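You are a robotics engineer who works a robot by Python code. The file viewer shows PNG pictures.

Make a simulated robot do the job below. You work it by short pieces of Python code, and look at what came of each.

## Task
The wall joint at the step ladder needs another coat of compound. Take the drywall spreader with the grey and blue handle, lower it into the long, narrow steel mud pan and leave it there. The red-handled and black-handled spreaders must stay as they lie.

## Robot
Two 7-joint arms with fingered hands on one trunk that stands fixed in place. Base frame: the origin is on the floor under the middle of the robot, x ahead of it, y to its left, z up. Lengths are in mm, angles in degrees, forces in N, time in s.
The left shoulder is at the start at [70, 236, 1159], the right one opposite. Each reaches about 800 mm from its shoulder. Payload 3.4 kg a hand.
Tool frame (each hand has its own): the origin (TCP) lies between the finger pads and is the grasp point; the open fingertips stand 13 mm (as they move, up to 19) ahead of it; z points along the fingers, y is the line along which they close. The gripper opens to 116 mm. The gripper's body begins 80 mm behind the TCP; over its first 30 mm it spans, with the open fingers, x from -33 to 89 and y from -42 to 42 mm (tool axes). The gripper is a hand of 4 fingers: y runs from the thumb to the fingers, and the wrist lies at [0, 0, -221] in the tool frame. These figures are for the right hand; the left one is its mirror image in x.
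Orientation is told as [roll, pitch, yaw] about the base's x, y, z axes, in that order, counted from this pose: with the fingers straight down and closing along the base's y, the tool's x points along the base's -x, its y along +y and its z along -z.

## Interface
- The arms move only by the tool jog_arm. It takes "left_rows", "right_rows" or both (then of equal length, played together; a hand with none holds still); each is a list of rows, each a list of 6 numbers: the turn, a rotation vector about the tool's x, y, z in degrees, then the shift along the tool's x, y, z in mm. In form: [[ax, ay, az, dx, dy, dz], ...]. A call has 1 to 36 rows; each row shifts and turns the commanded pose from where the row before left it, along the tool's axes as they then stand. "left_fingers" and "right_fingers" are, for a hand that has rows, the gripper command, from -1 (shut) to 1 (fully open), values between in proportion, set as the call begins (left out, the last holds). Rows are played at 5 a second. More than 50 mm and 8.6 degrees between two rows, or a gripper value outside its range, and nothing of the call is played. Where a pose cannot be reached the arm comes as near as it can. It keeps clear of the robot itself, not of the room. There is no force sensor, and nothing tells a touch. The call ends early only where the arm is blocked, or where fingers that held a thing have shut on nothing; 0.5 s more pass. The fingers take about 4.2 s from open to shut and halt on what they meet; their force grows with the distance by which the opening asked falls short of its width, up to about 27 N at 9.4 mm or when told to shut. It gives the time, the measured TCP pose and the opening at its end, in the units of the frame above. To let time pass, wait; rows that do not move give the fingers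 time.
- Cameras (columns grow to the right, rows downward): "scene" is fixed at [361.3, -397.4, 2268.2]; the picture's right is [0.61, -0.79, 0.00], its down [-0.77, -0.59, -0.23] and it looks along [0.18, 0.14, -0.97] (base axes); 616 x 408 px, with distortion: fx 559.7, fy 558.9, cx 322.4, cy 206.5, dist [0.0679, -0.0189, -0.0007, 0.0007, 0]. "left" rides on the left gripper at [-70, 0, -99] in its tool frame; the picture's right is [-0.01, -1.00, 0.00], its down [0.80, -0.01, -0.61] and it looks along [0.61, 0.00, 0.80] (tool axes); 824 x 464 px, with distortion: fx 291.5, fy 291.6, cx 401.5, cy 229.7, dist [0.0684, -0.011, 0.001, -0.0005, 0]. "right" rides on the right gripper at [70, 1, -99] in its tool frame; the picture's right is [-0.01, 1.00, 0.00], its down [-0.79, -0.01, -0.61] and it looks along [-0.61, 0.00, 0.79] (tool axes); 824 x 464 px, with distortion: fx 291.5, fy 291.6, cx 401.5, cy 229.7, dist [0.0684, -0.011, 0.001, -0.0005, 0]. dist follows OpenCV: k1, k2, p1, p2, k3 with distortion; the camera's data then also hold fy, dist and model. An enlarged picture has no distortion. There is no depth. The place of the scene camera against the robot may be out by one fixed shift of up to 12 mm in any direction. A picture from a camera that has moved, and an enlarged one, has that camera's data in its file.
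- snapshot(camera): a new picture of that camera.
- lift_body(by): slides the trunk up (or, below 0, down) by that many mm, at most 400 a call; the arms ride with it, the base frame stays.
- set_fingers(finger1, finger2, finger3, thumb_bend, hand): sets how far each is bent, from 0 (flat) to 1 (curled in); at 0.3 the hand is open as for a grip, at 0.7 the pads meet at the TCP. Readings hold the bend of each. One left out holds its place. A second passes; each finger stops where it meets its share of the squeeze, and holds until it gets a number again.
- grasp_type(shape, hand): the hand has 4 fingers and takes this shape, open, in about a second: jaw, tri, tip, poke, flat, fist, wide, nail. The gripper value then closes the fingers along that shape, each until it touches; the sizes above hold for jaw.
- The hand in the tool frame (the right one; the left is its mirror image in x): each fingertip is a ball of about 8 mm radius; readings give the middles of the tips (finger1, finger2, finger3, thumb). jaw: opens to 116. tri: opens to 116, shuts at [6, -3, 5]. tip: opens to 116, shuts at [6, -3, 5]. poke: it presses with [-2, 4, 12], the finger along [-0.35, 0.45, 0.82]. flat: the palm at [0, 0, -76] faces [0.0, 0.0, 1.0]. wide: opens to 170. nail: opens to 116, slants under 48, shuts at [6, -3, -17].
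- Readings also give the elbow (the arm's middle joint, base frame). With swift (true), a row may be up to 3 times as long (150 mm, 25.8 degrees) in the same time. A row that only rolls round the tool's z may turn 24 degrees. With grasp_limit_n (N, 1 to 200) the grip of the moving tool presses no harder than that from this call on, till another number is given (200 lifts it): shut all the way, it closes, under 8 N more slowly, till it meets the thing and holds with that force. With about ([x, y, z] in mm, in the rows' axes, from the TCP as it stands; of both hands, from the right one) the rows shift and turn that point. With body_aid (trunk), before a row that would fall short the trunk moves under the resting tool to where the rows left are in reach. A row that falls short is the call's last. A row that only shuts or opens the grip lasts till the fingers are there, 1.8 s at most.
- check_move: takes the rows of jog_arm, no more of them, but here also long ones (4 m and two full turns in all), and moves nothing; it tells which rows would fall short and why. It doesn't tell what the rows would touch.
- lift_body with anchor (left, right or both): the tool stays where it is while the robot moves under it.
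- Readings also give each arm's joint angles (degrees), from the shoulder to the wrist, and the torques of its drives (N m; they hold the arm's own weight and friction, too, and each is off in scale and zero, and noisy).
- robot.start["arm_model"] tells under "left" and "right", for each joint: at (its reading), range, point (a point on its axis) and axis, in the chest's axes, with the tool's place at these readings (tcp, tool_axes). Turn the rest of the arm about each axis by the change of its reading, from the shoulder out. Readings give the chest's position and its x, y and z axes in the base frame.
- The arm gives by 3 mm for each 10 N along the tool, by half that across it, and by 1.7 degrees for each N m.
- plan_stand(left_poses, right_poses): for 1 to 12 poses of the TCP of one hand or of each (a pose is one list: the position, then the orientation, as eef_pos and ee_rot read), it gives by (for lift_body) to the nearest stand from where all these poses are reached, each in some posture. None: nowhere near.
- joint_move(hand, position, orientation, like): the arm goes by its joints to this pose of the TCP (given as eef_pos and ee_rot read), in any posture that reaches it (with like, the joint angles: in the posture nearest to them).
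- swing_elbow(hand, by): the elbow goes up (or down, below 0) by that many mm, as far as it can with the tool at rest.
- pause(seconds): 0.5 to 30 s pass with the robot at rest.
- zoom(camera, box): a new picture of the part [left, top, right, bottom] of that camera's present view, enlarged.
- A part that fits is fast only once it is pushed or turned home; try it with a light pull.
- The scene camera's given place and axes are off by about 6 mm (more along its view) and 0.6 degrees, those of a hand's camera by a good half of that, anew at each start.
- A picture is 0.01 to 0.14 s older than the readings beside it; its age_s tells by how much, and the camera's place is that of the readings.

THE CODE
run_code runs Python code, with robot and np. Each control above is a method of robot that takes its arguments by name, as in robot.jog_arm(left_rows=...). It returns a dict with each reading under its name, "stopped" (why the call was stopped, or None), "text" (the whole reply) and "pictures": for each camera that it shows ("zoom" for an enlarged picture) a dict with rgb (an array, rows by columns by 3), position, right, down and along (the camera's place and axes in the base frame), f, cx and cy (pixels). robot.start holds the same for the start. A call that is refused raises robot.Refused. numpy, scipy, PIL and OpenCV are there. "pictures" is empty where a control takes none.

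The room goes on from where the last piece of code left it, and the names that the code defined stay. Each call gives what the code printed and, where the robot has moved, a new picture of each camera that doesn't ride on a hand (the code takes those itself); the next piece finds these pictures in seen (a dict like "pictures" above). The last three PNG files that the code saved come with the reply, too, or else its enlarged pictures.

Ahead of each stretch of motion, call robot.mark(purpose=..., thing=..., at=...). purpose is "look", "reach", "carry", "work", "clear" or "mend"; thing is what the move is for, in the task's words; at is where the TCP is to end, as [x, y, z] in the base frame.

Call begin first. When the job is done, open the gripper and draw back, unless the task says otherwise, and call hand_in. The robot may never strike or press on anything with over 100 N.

Request:
begin()

```text
The code runs in /workdir/runs/start0.
time_s: 0.0
left_eef_pos: [475.3, -8.3, 1264.1]
left_ee_rot: [0.0, 0.1, 0.1]
left_grip_width: 115.9
left_shape: jaw
left_bend: [0.3, 0.3, 0.3, 0.3]
left_fingertips: [[-18.7, 65.8, 5.1], [18.8, 66.2, 5.3], [19.6, -66.0, 4.7], [-19.1, -65.7, 5.1]]
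left_joint angles: [135.0, -10.5, -110.2, 29.5, -43.1, 115.1, -47.2]
left_joint torques: [12.19, 3.73, 3.09, -3.33, 0.01, 0.09, 0.0]
left_elbow: [262.7, 159.4, 1339.4]
right_eef_pos: [323.5, -412.0, 1312.9]
right_ee_rot: [0.0, 0.1, 0.0]
right_grip_width: 115.6
right_shape: jaw
right_bend: [0.3, 0.3, 0.3, 0.3]
right_fingertips: [[19.5, 65.7, 4.7], [-19.3, 65.7, 4.8], [-18.7, -65.8, 5.2], [19.1, -66.0, 4.9]]
right_joint angles: [10.5, 144.5, 8.4, 77.8, -36.5, 115.2, 89.5]
right_joint torques: [3.72, 6.69, 3.3, -3.45, 0.07, 0.1, 0.0]
right_elbow: [57.7, -391.1, 1385.1]
trunk travel left (down, up): [-666.0, 274.0]
chest position: [2.0, -1.0, 1159.6]
chest axes: [[1.0, 0.0002, -0.002], [-0.0002, 1.0, 0.0015], [0.002, -0.0015, 1.0]]
at 0 s; pictures: scene
```

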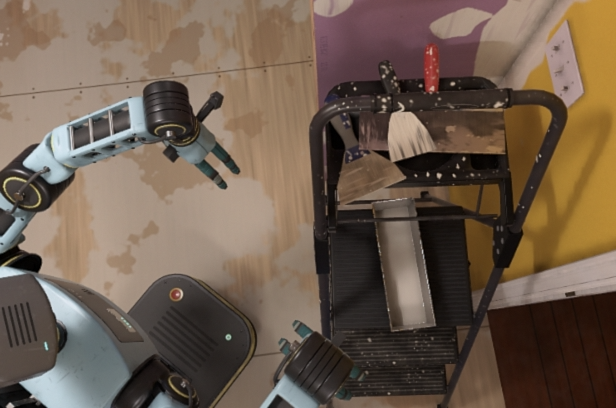

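```python
from PIL import Image
import json
print(robot.start.keys())
print(robot.start['arm_model'])
def save(p,name): Image.fromarray(np.asarray(p['rgb']).astype(np.uint8)).save(name)
z=robot.zoom(camera='scene',box=[300,30,540,230]); Z1=z['pictures']['zoom']; save(Z1,'z1.png'); print({k:v for k,v in Z1.items() if k!='rgb'}, Z1['rgb'].shape)
l=robot.snapshot(camera='left'); L0=l['pictures']['left']; save(L0,'l0.png');print({k:v for k,v in L0.items() if k!='rgb'})
r=robot.snapshot(camera='right'); R0=r['pictures']['right']; save(R0,'r0.png');print({k:v for k,v in R0.items() if k!='rgb'})
S0=robot.start['pictures']['scene'];print({k:v for k,v in S0.items() if k!='rgb'})
```

```text
dict_keys(['stopped', 'text', 'time_s', 'left_eef_pos', 'left_ee_rot', 'left_grip_width', 'left_shape', 'left_bend', 'left_fingertips', 'left_joint angles', 'left_joint torques', 'left_elbow', 'right_eef_pos', 'right_ee_rot', 'right_grip_width', 'right_shape', 'right_bend', 'right_fingertips', 'right_joint angles', 'right_joint torques', 'right_elbow', 'trunk travel left (down, up)', 'chest position', 'chest axes', 'pictures', 'arm_model'])
{'left': {'at': [135.0, -10.54, -110.21, 29.54, -43.12, 115.05, -47.24], 'range': [[-66.0, 170.0], [-23.0, 147.0], [-147.0, 147.0], [2.0, 144.0], [-164.0, 164.0], [-115.0, 115.0], [-172.0, 172.0]], 'point': [[67.6, 170.9, 0.0], [67.6, 237.8, -0.1], [124.5, 222.9, 57.0], [260.9, 161.6, 180.0], [332.2, 122.5, 240.4], [469.3, -4.1, 328.5], [469.5, -4.2, 273.5]], 'axis': [[0.0, -1.0, 0.0015], [-0.7086, 0.0011, 0.7056], [-0.6937, 0.1819, -0.6969], [0.7095, 0.3387, -0.6179], [-0.6645, 0.6134, -0.4268], [0.6782, 0.7349, 0.0003], [-0.0029, 0.0023, 1.0]], 'slides': [False, False, False, False, False, False, False], 'tcp': [470.0, -4.6, 107.1], 'tool_axes': [[-1.0,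 -0.001, -0.0029], [-0.001, 1.0, -0.0023], [0.0029, -0.0023, -1.0]]}, 'right': {'at': [10.5, 144.54, 8.39, 77.76, -36.53, 115.23, 89.54], 'range': [[-66.0, 170.0], [-23.0, 147.0], [-147.0, 147.0], [2.0, 144.0], [-164.0, 164.0], [-115.0, 115.0], [-172.0, 172.0]], 'point': [[67.6, -167.4, 0.5], [67.6, -234.3, 0.6], [55.3, -281.8, 66.3], [54.0, -389.3, 227.4], [131.7, -406.8, 289.9], [318.1, -408.1, 378.5], [318.3, -408.2, 323.5]], 'axis': [[0.0, -1.0, 0.0015], [-0.9829, -0.0003, -0.1842], [-0.15, -0.5789, 0.8015], [-0.2491, 0.8066, 0.536], [0.9032, -0.0062, 0.4292], [0.0079, 1.0, -0.0021], [0.0032, -0.0022, -1.0]], 'slides': [False, False, False, False, False, False, False], 'tcp': [318.8, -408.6, 157.1], 'tool_axes': [[-1.0, -0.0001, -0.0032], [-0.0001, 1.0, -0.0022], [0.0032, -0.0022, -1.0]]}}
{'position': array([ 361.3, -397.4, 2268.2]), 'right': array([ 0.6108, -0.7918,  0.    ]), 'down': array([-0.7708, -0.5946, -0.2287]), 'along': array([ 0.1811,  0.1397, -0.9735]), 'f': 1155.3, 'cx': 108.8, 'cy': 362.0, 'age_s': 0.132} (411, 616, 3)
{'position': array([ 545. ,   -6.7, 1362.9]), 'right': array([ 1.130e-02, -9.999e-01,  3.000e-04]), 'down': array([-0.7945, -0.0088,  0.6071]), 'along': array([-0.6071, -0.0071, -0.7946]), 'f': 291.5, 'cx': 401.5, 'cy': 229.7, 'fy': 291.6, 'dist': array([ 0.0684, -0.011 ,  0.001 , -0.0005,  0.    ]), 'model': 'radial', 'age_s': 0.121}
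{'position': array([ 255.2, -411.5, 1412.7]), 'right': array([1.05e-02, 1.00e+00, 3.00e-04]), 'down': array([ 0.7955, -0.0085,  0.6059]), 'along': array([ 0.6059, -0.006 , -0.7956]), 'f': 291.5, 'cx': 401.5, 'cy': 229.7, 'fy': 291.6, 'dist': array([ 0.0684, -0.011 ,  0.001 , -0.0005,  0.    ]), 'model': 'radial', 'age_s': 0.111}
{'position': array([ 361.3, -397.4, 2268.2]), 'right': array([ 0.6108, -0.7918,  0.    ]), 'down': array([-0.7708, -0.5946, -0.2287]), 'along': array([ 0.1811,  0.1397, -0.9735]), 'f': 559.7, 'cx': 322.4, 'cy': 206.5, 'fy': 558.9, 'dist': array([ 0.0679, -0.0189, -0.0007,  0.0007,  0.    ]), 'model': 'radial', 'age_s': 0.132}
at 0 s; pictures: z1.png, l0.png, r0.png
```

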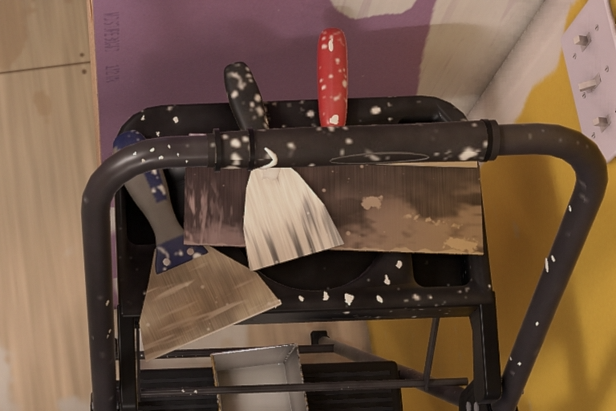

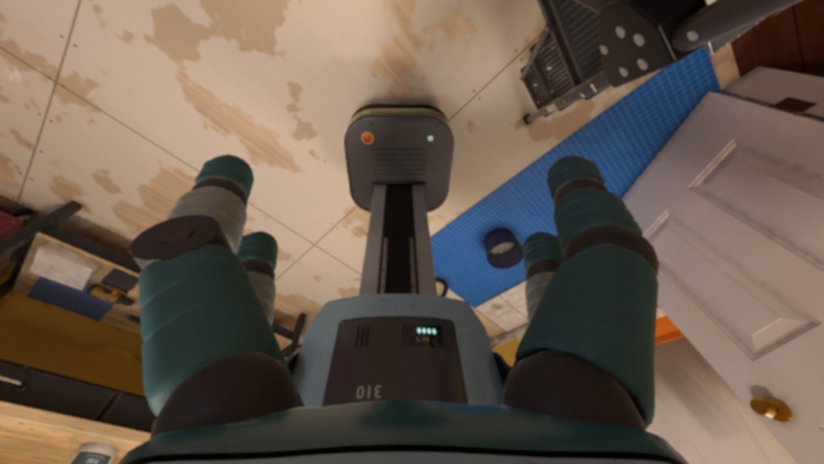

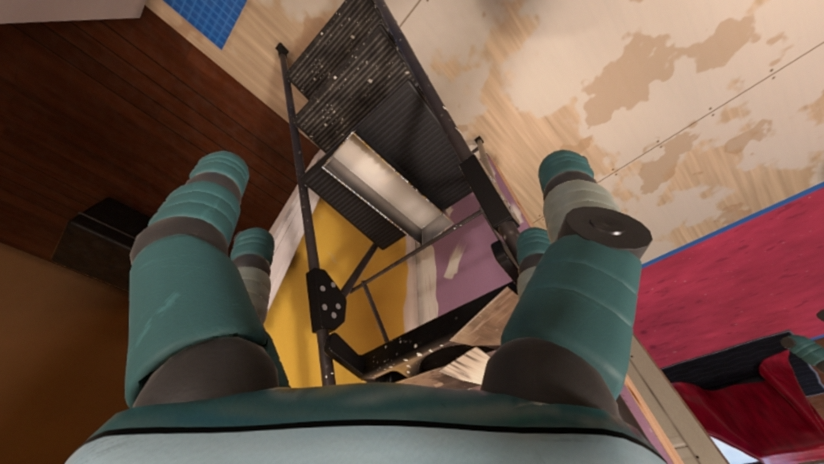

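```python
import cv2
def zoom(cam,box,name=None,scale=1):
    z=robot.zoom(camera=cam,box=box)['pictures']['zoom']
    if name:
        im=Image.fromarray(z['rgb'].astype(np.uint8))
        if scale!=1: im=im.resize((im.width*scale,im.height*scale),Image.LANCZOS)
        im.save(name)
    return z
Z2=zoom('scene',[290,90,440,220],'z2.png',2)
Z3=zoom('scene',[320,180,490,350],'z3.png',2)
ZR1=zoom('right',[280,100,580,400],'zr1.png',2)
for z in (Z2,Z3,ZR1): print({k:v for k,v in z.items() if k!='rgb'}, z['rgb'].shape)
```

```text
{'position': array([ 361.3, -397.4, 2268.2]), 'right': array([ 0.6108, -0.7918,  0.    ]), 'down': array([-0.7708, -0.5946, -0.2287]), 'along': array([ 0.1811,  0.1397, -0.9735]), 'f': 1771.2, 'cx': 173.7, 'cy': 367.9, 'age_s': 0.132} (411, 616, 3)
{'position': array([ 361.3, -397.4, 2268.2]), 'right': array([ 0.6108, -0.7918,  0.    ]), 'down': array([-0.7708, -0.5946, -0.2287]), 'along': array([ 0.1811,  0.1397, -0.9735]), 'f': 1354.2, 'cx': 109.4, 'cy': 64.1, 'age_s': 0.132} (411, 616, 3)
{'position': array([ 255.2, -411.5, 1412.7]), 'right': array([1.05e-02, 1.00e+00, 3.00e-04]), 'down': array([ 0.7955, -0.0085,  0.6059]), 'along': array([ 0.6059, -0.006 , -0.7956]), 'f': 455.2, 'cx': 369.3, 'cy': 200.0, 'age_s': 0.111} (460, 824, 3)
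at 0 s; pictures: z2.png, z3.png, zr1.png
```

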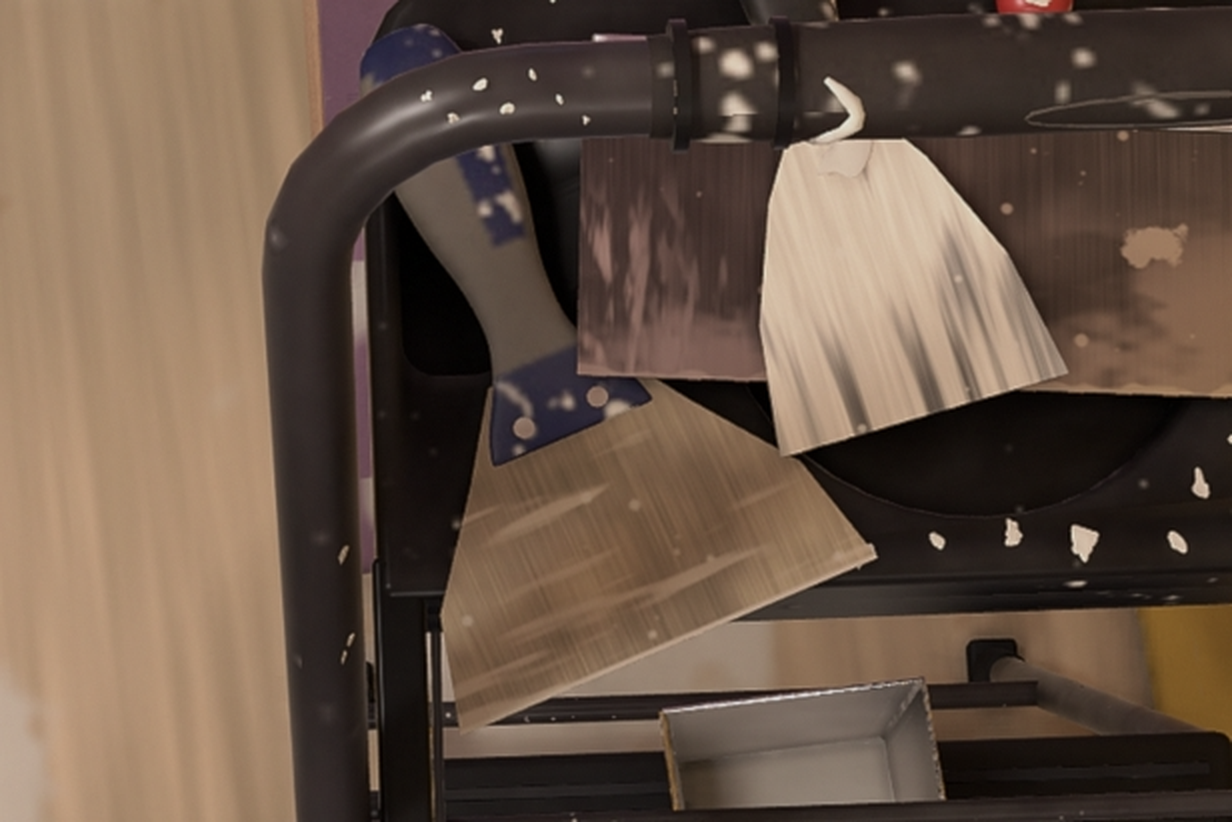

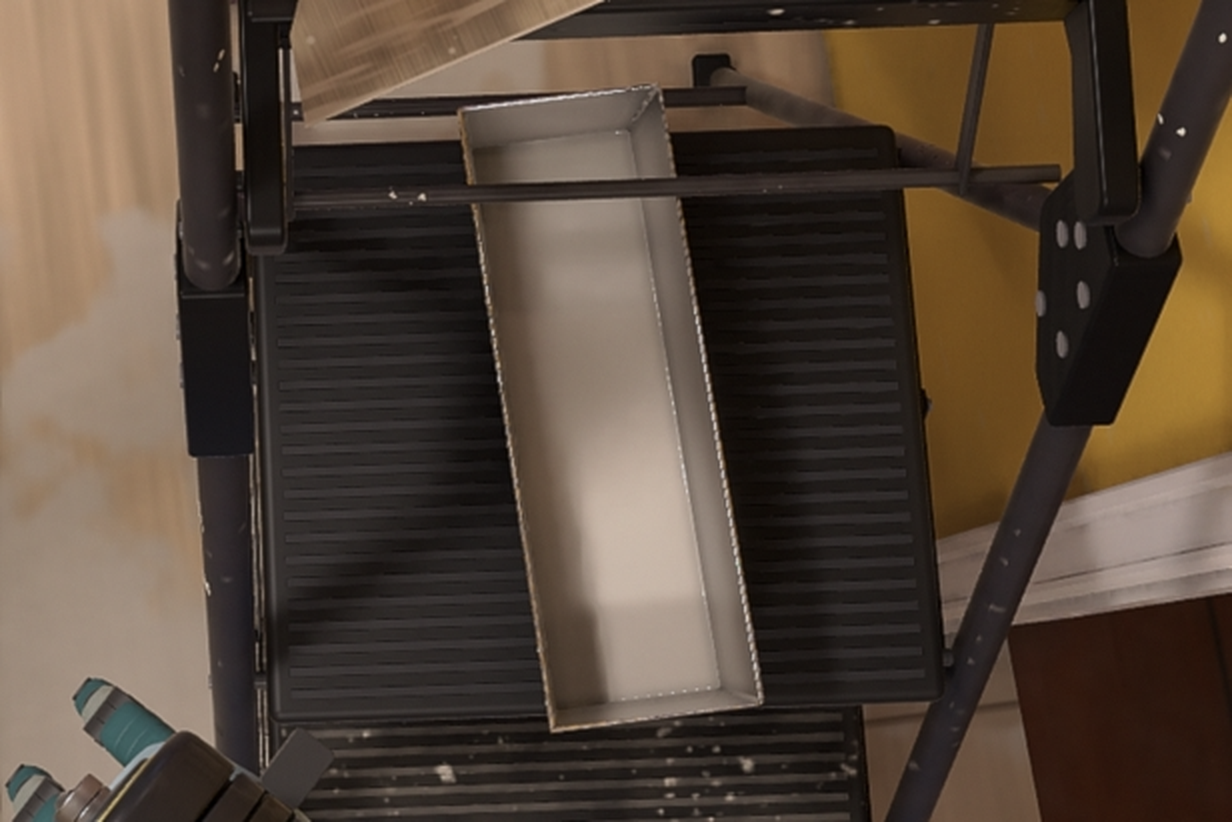

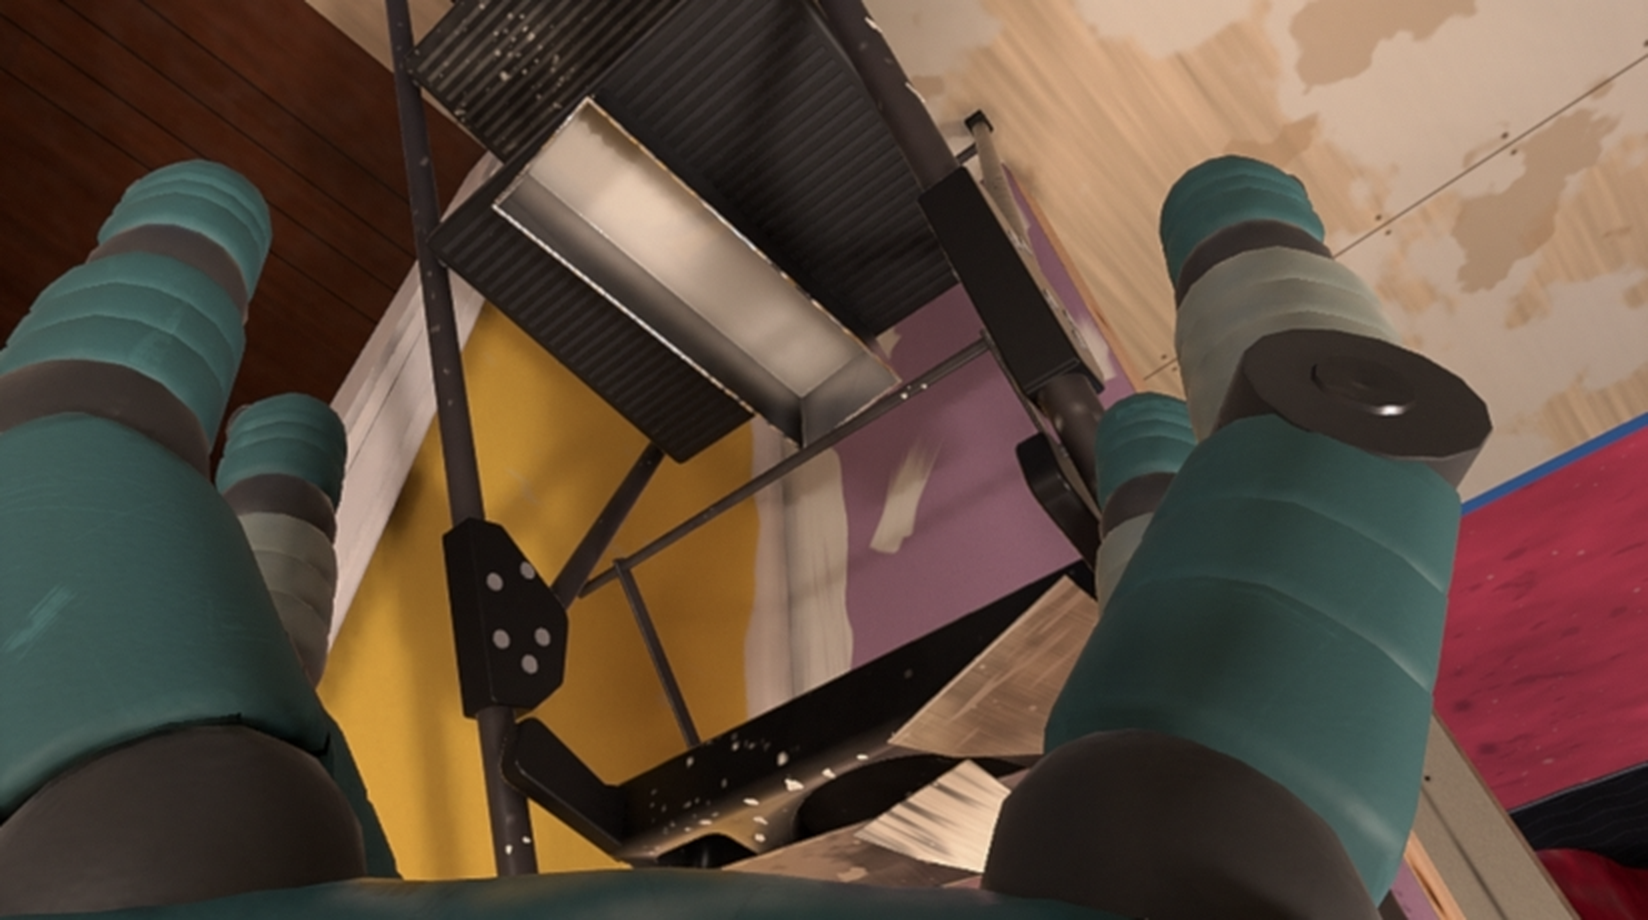

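```python
np.set_printoptions(precision=1,suppress=True)
def ray(p,uv,s=1):
    u,v=(np.array(uv,float)+0.5)/s-0.5
    if 'dist' in p:
        K=np.array([[p['f'],0,p['cx']],[0,p['fy'],p['cy']],[0,0,1]])
        x,y=cv2.undistortPoints(np.array([[[u,v]]]),K,np.array(p['dist']))[0,0]
    else: x,y=(u-p['cx'])/p['f'],(v-p['cy'])/p['f']
    d=x*np.array(p['right'])+y*np.array(p['down'])+np.array(p['along'])
    return np.array(p['position'],float),d/np.linalg.norm(d)
def tri(*rays):
    A=np.zeros((3,3));b=np.zeros(3)
    for o,d in rays:
        M=np.eye(3)-np.outer(d,d);A+=M;b+=M@o
    X=np.linalg.solve(A,b)
    return X,[round(float(np.linalg.norm(np.cross(X-o,d))),1) for o,d in rays]
def onz(r,z):
    o,d=r; return o+d*(z-o[2])/d[2]
def proj(p,X,s=1):
    X=np.atleast_2d(X)-p['position']
    c=np.stack([X@p['right'],X@p['down'],X@p['along']],1)
    if 'dist' in p:
        K=np.array([[p['f'],0,p['cx']],[0,p['fy'],p['cy']],[0,0,1]])
        uv=cv2.projectPoints(c,np.zeros(3),np.zeros(3),K,np.array(p['dist']))[0][:,0]
    else: uv=c[:,:2]/c[:,2:]*p['f']+[p['cx'],p['cy']]
    return (uv+0.5)*s-0.5
for n,P,a,b in [('pan FL',Z3,(460,108),(902,382)),('pan FR',Z3,(658,85),(803,448)),('pan NR',Z3,(763,706),(494,207)),('pan NL',Z3,(551,731),(588,97)),
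 ('pan botFR',Z3,(628,130),(802,398)),('pan botNR',Z3,(720,688),(524,172)),
 ('step FR',Z3,(893,127),(682,463)),('step NR',Z3,(942,698),(430,240)),
 ('blade R',Z2,(877,556),(888,742)),('blade L',Z2,(461,733),(1066,575)),('blk L',Z2,(783,457),(970,760)),('blk R',Z2,(1068,373),(855,836)),
 ('rod R end',Z3,(1060,173),(582,592)),('rod spot',Z3,(393,194),(924,385)),('rod spot2',Z3,(421,197),(905,395)),
 ('tray spot',Z2,(1083,541),(794,783)),('tray spot',Z2,(1012,533),(829,773)),('tray spot',Z2,(937,540),(862,757)),
 ('rivet',Z3,(1062,344),(494,581)),('rivet',Z3,(1083,294),(501,638)),('rivet',Z3,(1080,235),(530,663))]:
    print(n,*tri(ray(P,a,2),ray(ZR1,b,2)))
```

```text
pan FL [ 733.9 -277.3  761.1] [5.7, 5.7]
pan FR [ 819.1 -360.3  748.7] [4.2, 4.2]
pan NR [ 571.1 -613.6  737.6] [2.6, 2.6]
pan NL [ 489.5 -530.6  721.5] [2.0, 2.0]
pan botFR [ 802.5 -359.8  691.8] [5.4, 5.4]
pan botNR [ 572.8 -600.4  667.1] [0.0, 0.0]
step FR [ 911.9 -485.9  662.1] [5.4, 5.4]
step NR [ 653.6 -710.4  632.9] [1.9, 1.9]
blade R [ 735.4 -332.5 1111.8] [2.8, 2.8]
blade L [ 600.1 -256.7 1106.5] [3.8, 3.8]
blk L [ 741.1 -286.6 1120.3] [3.6, 3.6]
blk R [ 824.9 -346.7 1121.2] [2.8, 2.8]
rod R end [ 870.9 -558.8  879. ] [3.3, 3.3]
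rod spot [ 644.3 -287.5  887.1] [4.9, 4.9]
rod spot2 [ 651.9 -300.3  888.6] [4.6, 4.6]
tray spot [ 783.9 -385.3 1108.8] [2.3, 2.3]
tray spot [ 770.9 -364.5 1109.9] [2.3, 2.3]
tray spot [ 753.1 -345.7 1110.4] [2.3, 2.3]
rivet [ 772.4 -600.7  953.2] [0.9, 0.9]
rivet [ 785.3 -588.7  995.6] [0.8, 0.8]
rivet [ 806.3 -570.5 1001.6] [1.3, 1.3]
at 0 s; pictures: none, as the robot has not moved
```

```python
Z4=zoom('scene',[310,85,400,160],'z4.png',2)
Z5=zoom('scene',[325,135,415,210],'z5.png',2)
Z6=zoom('scene',[360,35,460,120],'z6.png',2)
for z in (Z4,Z5,Z6): print({k:v for k,v in z.items() if k in('f','cx','cy')}, z['rgb'].shape)
for n,uv in [('handle end',(400,30)),('handle mid',(460,200)),('neck',(527,325)),('ferrule mid',(572,432))]:
    print(n,onz(ray(Z2,uv,2),1120))
```

```text
{'f': 3072.3, 'cx': 129.4, 'cy': 665.4} (411, 616, 3)
{'f': 3065.5, 'cx': 47.9, 'cy': 391.6} (411, 616, 3)
{'f': 2722.9, 'cx': -115.4, 'cy': 829.3} (411, 616, 3)
handle end [ 786.7  -92.2 1120. ]
handle mid [ 749.1 -147.1 1120. ]
neck [ 726.8 -192.8 1120. ]
ferrule mid [ 705.5 -228.  1120. ]
at 0 s; pictures: z4.png, z5.png, z6.png
```

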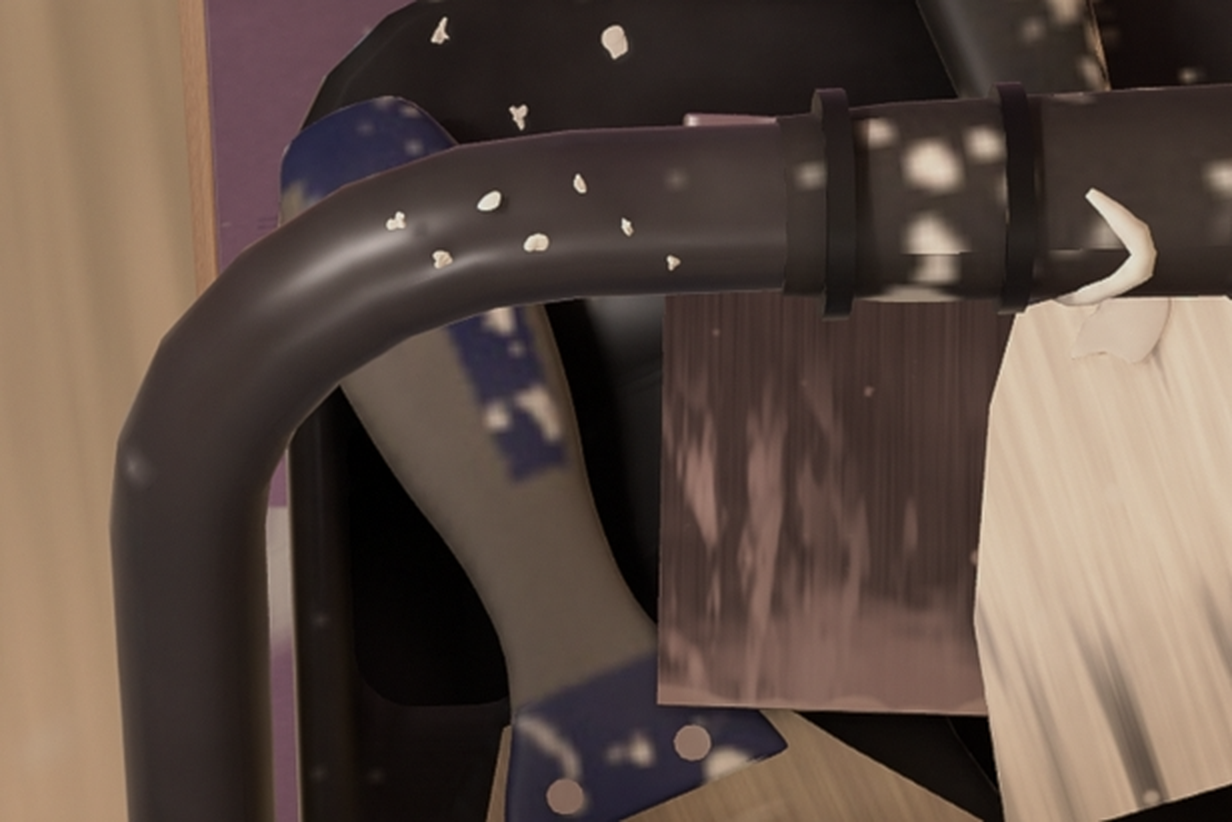

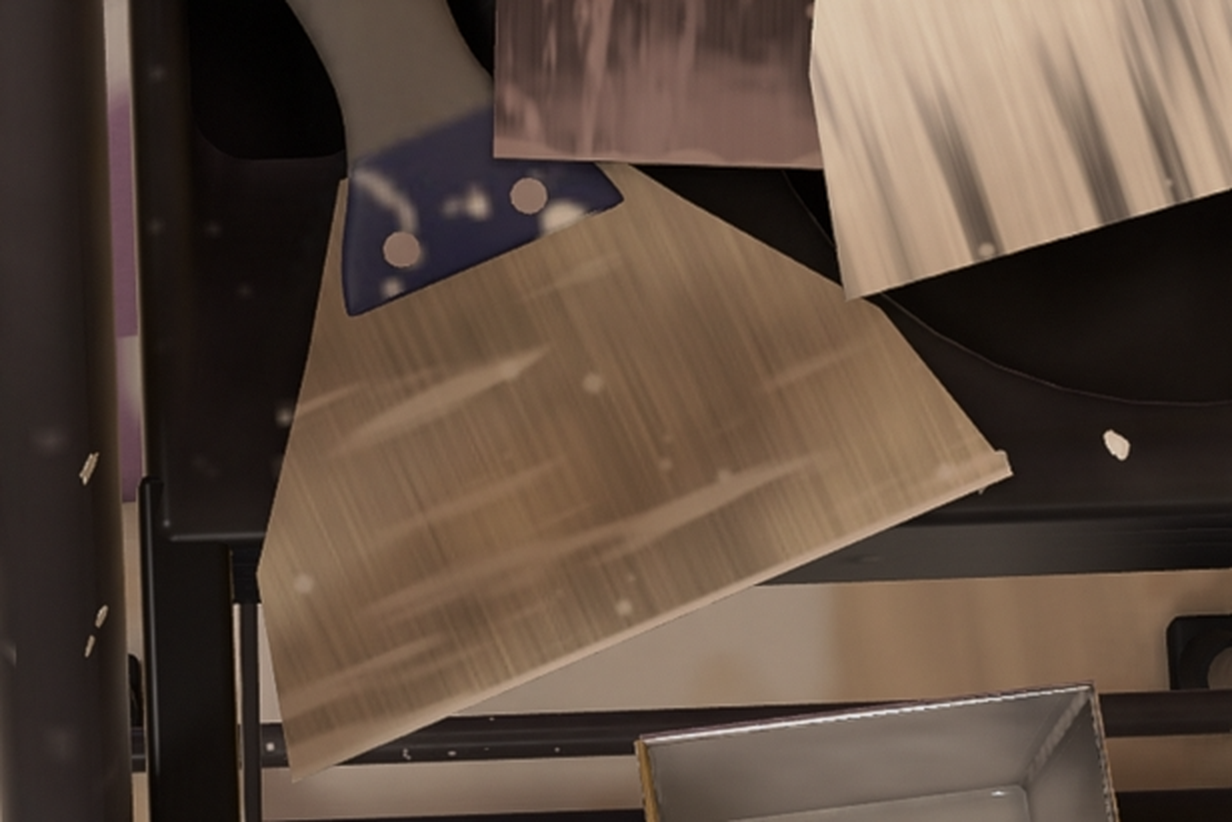

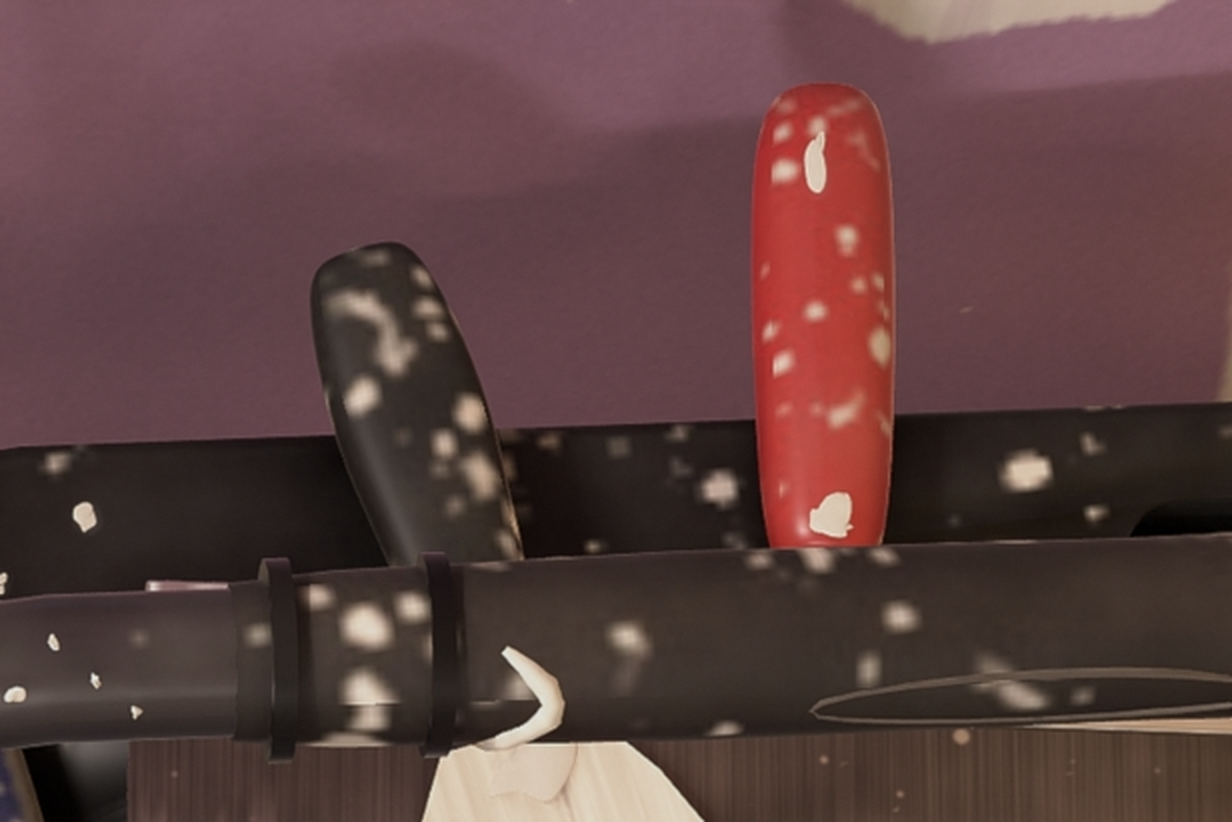

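```python
from scipy.spatial.transform import Rotation as Rot, Slerp
def gam(p,name,g=0.5,s=2):
    a=(255*(p['rgb']/255.)**g).astype(np.uint8)
    im=Image.fromarray(a); im.resize((im.width*s,im.height*s),Image.LANCZOS).save(name)
gam(Z1,'g1.png',0.45); gam(Z4,'g4.png',0.4)
rl=np.array([0.641,-0.767,0]);rl/=np.linalg.norm(rl);fl=np.array([-rl[1],rl[0],0]);UP=np.array([0,0,1.])
def lad(X): return np.array([X@rl,X@fl,X[2]])
def onplane(r,n,c):
    o,d=r; return o+d*(c-o@n)/(d@n)
# right rail as the meeting of two view planes
def vplane(p,a,b,s):
    o,d1=ray(p,a,s);_,d2=ray(p,b,s);n=np.cross(d1,d2);n/=np.linalg.norm(n);return n,n@o
n1,c1=vplane(ZR1,(497,715),(517,870),2)
for uv in [(508,411),(550,300),(590,195)]:
    X=onplane(ray(Z1,uv),n1,c1); print('right rail',X,lad(X), lad(onplane(ray(Z1,uv),rl,972)))
n2,c2=vplane(ZR1,(397,5),(467,510),2)
for uv in [(1068,430),(908,820)]:
    X=onplane(ray(Z3,uv,2),n2,c2); print('right rail low',X,lad(X))
AM=robot.start['arm_model']
def fk(q,hand='right',dz=0):
    m=AM[hand];R=np.eye(3);t=np.zeros(3);pts=[];axs=[]
    for i in range(7):
        p=np.array(m['point'][i]);a=np.array(m['axis'][i]);a=a/np.linalg.norm(a)
        pts.append(R@p+t);axs.append(R@a)
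        Ri=Rot.from_rotvec(a*np.radians(q[i]-m['at'][i])).as_matrix()
        t=t+R@(p-Ri@p);R=R@Ri
    C=np.array(robot.start['chest axes']).T;c=np.array(robot.start['chest position'])+[0,0,dz]
    tcp=C@(R@np.array(m['tcp'])+t)+c
    return tcp,C@R@np.array(m['tool_axes']).T,np.array([C@p+c for p in pts]),np.array([C@a for a in axs])
q0=np.array(robot.start['right_joint angles'])
print(fk(q0)[:3])
for e in (2,5,10,15,20,25,30,40):
    q=q0.copy();q[3]=e;P=fk(q)[2];print(e,np.linalg.norm(P[5]-P[1]))
```

```text
right rail [ 829.2 -604.5  988.4] [995.6 248.6 988.4] [ 972.   237.  1054.2]
right rail [ 874.4 -544.6 1185.9] [ 978.7  321.7 1185.9] [ 972.   317.2 1202.2]
right rail [ 907.7 -501.5 1328.6] [ 966.9  375.  1328.6] [ 972.   379.2 1317.4]
right rail low [ 765.9 -643.7  858.7] [985.1 174.9 858.7]
right rail low [ 614.5 -784.2  397.8] [995.8 -31.4 397.8]
(array([ 321.3, -409.6, 1315.2]), array([[-1., -0.,  0.],
       [-0.,  1.,  0.],
       [-0.,  0., -1.]]), array([[  69.6, -168.4, 1159.7],
       [  69.6, -235.3, 1159.7],
       [  57.5, -282.9, 1225.3],
       [  56.6, -390.8, 1386.2],
       [ 134.4, -408.3, 1448.5],
       [ 321. , -409.7, 1536.6],
       [ 321.1, -409.6, 1481.6]]))
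2 577.9578634117573
5 578.9979625260664
10 579.8517591042364
15 579.604690860946
20 578.2572312445782
25 575.811965181164
30 572.2735845958251
40 561.9467302577192
at 0 s; pictures: g1.png, g4.png
```

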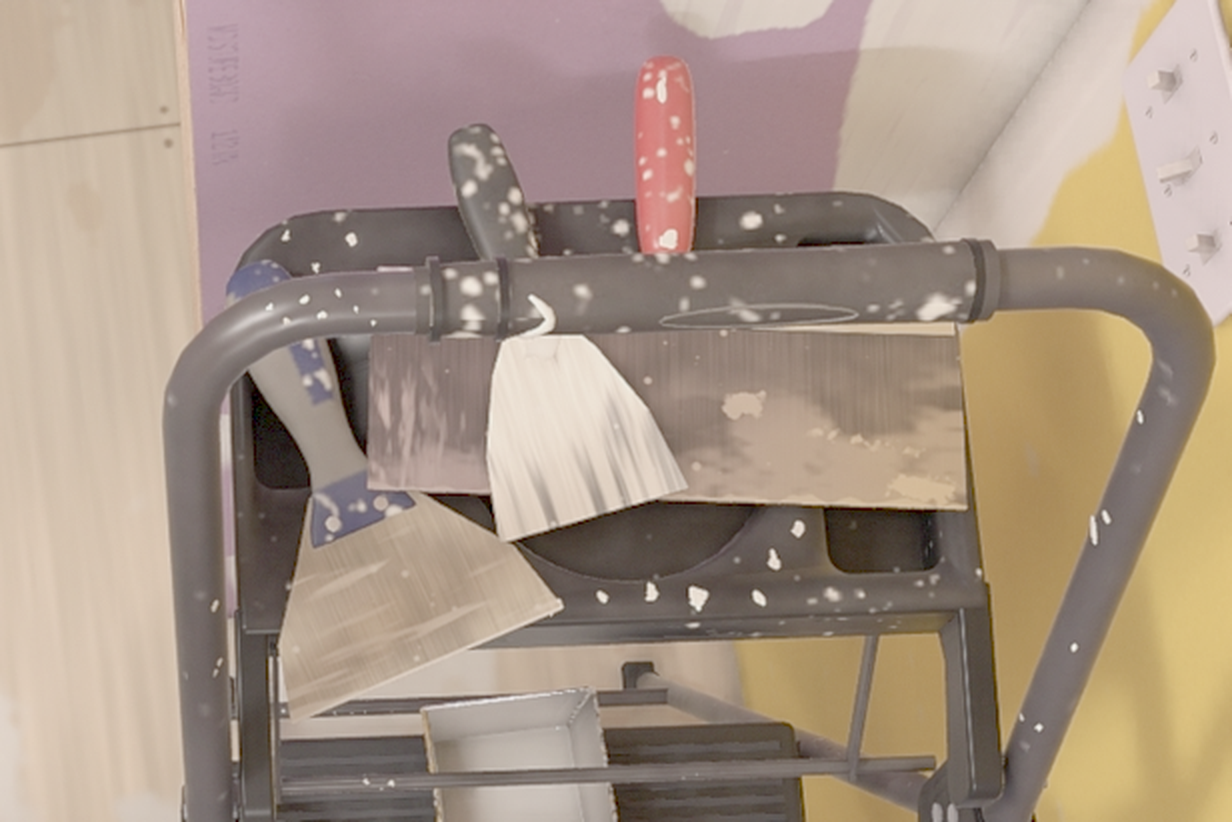

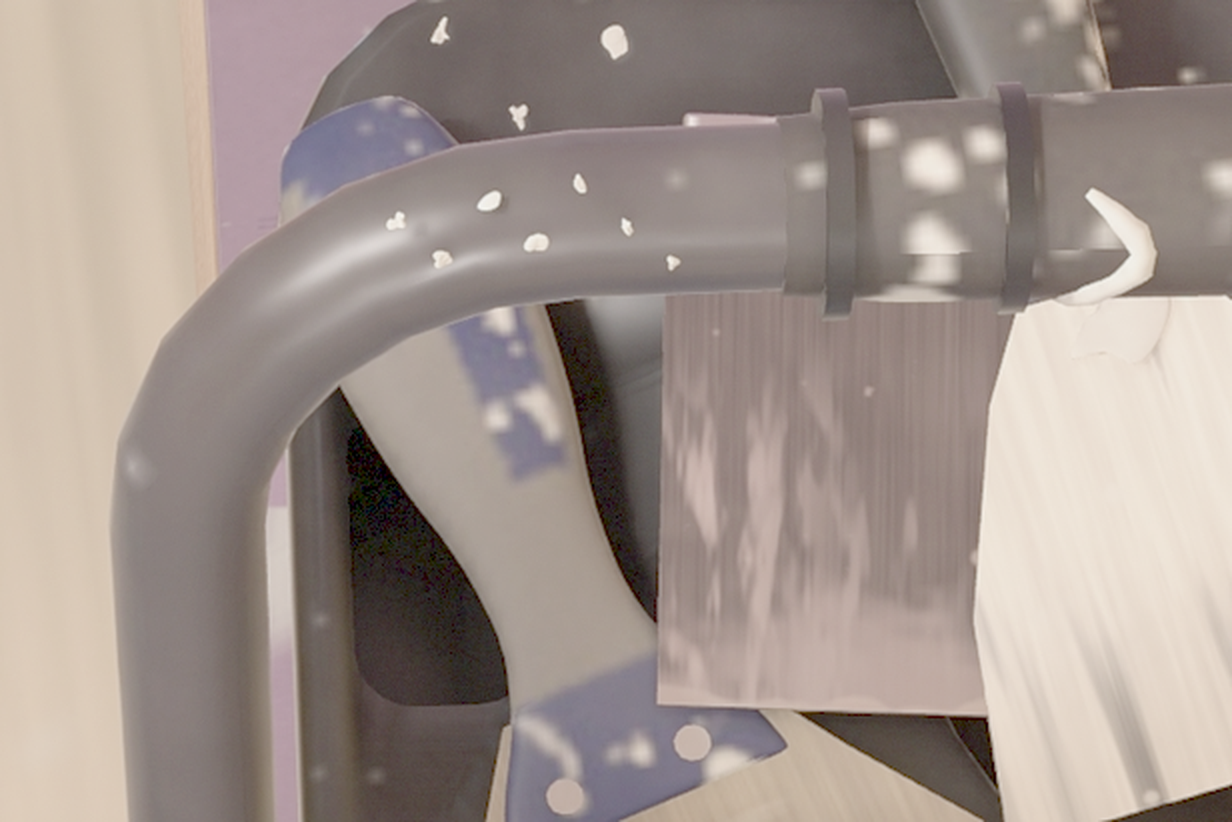

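```python
zc=1118
BL=onz(ray(Z5,(294,781),2),1108);BR=onz(ray(Z5,(1013,475),2),1108)
E=(BL+BR)/2; s_=(BL-BR);print('blade w',np.linalg.norm(s_));s_/=np.linalg.norm(s_);h_=np.array([s_[1],-s_[0],0]);print(E,s_,h_)
def sp(X): return np.array([(X-E)@h_,(X-E)@s_])
for n,P,uv,z in [('ferr L',Z5,(350,315),1115),('ferr R',Z5,(623,203),1115),('neck L',Z4,(503,630),zc),('neck R',Z4,(625,585),zc),('L2',Z4,(440,535),zc),('R2',Z4,(590,480),zc),('L3',Z4,(385,460),zc),('R3',Z4,(572,385),zc),
 ('belly L',Z4,(340,385),zc),('belly R',Z4,(545,305),zc),('end L',Z4,(280,220),zc),('end R',Z4,(456,145),zc),('endL2',Z4,(284,150),zc),('endR2',Z4,(405,98),zc),('end',Z4,(340,108),zc),
 ('red corner',Z4,(657,704),1122),('red edge',Z4,(665,297),1122),('red back',Z4,(686,115),1122),('blk corner',Z5,(847,301),1122),
 ('tray out1',Z4,(289,440),1105),('tray out2',Z4,(300,815),1105),('tray out3',Z4,(302,122),1105),('tray out4',Z4,(328,72),1105),('tray out5',Z4,(385,15),1105),('rec1',Z4,(347,420),1107),('rec2',Z4,(355,660),1107),('rec3',Z4,(420,705),1107),
 ('sh L',Z5,(258,572),1110),('sh R',Z5,(882,305),1110),('root L',Z5,(340,181),1112),('tray FL',Z5,(168,538),1107),('tray F',Z5,(1200,512),1107)]:
    X=onz(ray(P,uv,2),z);print(n,X,sp(X),lad(X))
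ZH=zoom('scene',[130,70,250,200],'zh.png',2)
ZH2=zoom('scene',[255,310,375,408],'zh2.png',2)
```

```text
blade w 154.78417769363577
[ 668.9 -298.3 1108. ] [-0.9  0.5  0. ] [0.5 0.9 0. ]
ferr L [ 681.3 -213.6 1115. ] [80.2 29.9] [ 600.8  385.8 1115. ]
ferr R [ 732.7 -242.3 1115. ] [ 79.8 -29. ] [ 655.8  406.8 1115. ]
neck L [ 717.4 -183.5 1118. ] [124.   12.8] [ 600.9  432.8 1118. ]
neck R [ 739.6 -197.  1118. ] [122.9 -13.2] [ 625.4  441.2 1118. ]
L2 [ 725.6 -161.6 1118. ] [147.1  16.1] [ 589.3  453.1 1118. ]
R2 [ 753.  -178.2 1118. ] [145.8 -15.9] [ 619.7  463.5 1118. ]
L3 [ 731.5 -143.4 1118. ] [165.9  19.7] [ 579.1  469.3 1118. ]
R3 [ 766.9 -163.3 1118. ] [165.6 -20.9] [ 617.1  483.8 1118. ]
belly L [ 738.7 -126.6 1118. ] [184.1  21.5] [ 570.8  485.6 1118. ]
belly R [ 777.3 -148.7 1118. ] [183.3 -22.9] [ 612.6  501.  1118. ]
end L [ 759.3  -95.6 1118. ] [221.2  18.4] [ 560.3  521.3 1118. ]
end R [ 793.8 -113.8 1118. ] [221.9 -20.6] [ 596.4  536.1 1118. ]
endL2 [ 771.8  -87.  1118. ] [234.7  11.6] [ 561.7  536.4 1118. ]
endR2 [ 795.7  -99.5 1118. ] [235.3 -15.3] [ 586.6  546.7 1118. ]
end [ 785.9  -90.4 1118. ] [238.6  -2.4] [ 573.4  545.1 1118. ]
red corner [ 722.4 -217.5 1122. ] [96.6 -8. ] [ 630.1  414.8 1122. ]
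red edge [ 791.8 -167.5 1122. ] [173.8 -44.7] [ 636.3  500.1 1122. ]
red back [ 825.7 -147.5 1122. ] [207.8 -64.8] [ 642.6  539.  1122. ]
blk corner [ 741.1 -290.  1122. ] [ 42.1 -59.3] [ 697.7  382.7 1122. ]
tray out1 [ 727.3 -122.6 1105. ] [182.1  33.4] [ 560.5  479.4 1105. ]
tray out2 [ 665.9 -172.6 1105. ] [108.7  63.1] [ 559.5  400.3 1105. ]
tray out3 [ 783.5  -82.7 1105. ] [244.2   3.4] [ 565.9  548.2 1105. ]
tray out4 [ 795.5  -80.2 1105. ] [252.2  -5.9] [ 571.7  559.  1105. ]
tray out5 [ 812.6  -81.7 1105. ] [259.  -21.6] [ 583.8  571.1 1105. ]
rec1 [ 737.2 -129.7 1107. ] [180.6  21.4] [ 572.3  482.5 1107. ]
rec2 [ 697.7 -161.9 1107. ] [133.4  40.4] [ 571.7  431.5 1107. ]
rec3 [ 698.2 -177.9 1107. ] [119.6  32.3] [ 584.2  421.6 1107. ]
sh L [ 629.8 -230.3 1110. ] [40.8 67. ] [ 580.5  335.6 1110. ]
sh R [ 748.6 -294.8 1110. ] [ 41.5 -68.2] [ 706.3  385.4 1110. ]
root L [ 703.1 -194.8 1112. ] [107.2  19.9] [ 600.3  414.6 1112. ]
tray FL [ 625.2 -211.6 1107. ] [54.9 80. ] [ 563.3  344.  1107. ]
tray F [ 753.3 -369.1 1107. ] [ -21.3 -108.1] [ 766.3  341.4 1107. ]
at 0 s; pictures: zh.png, zh2.png
```

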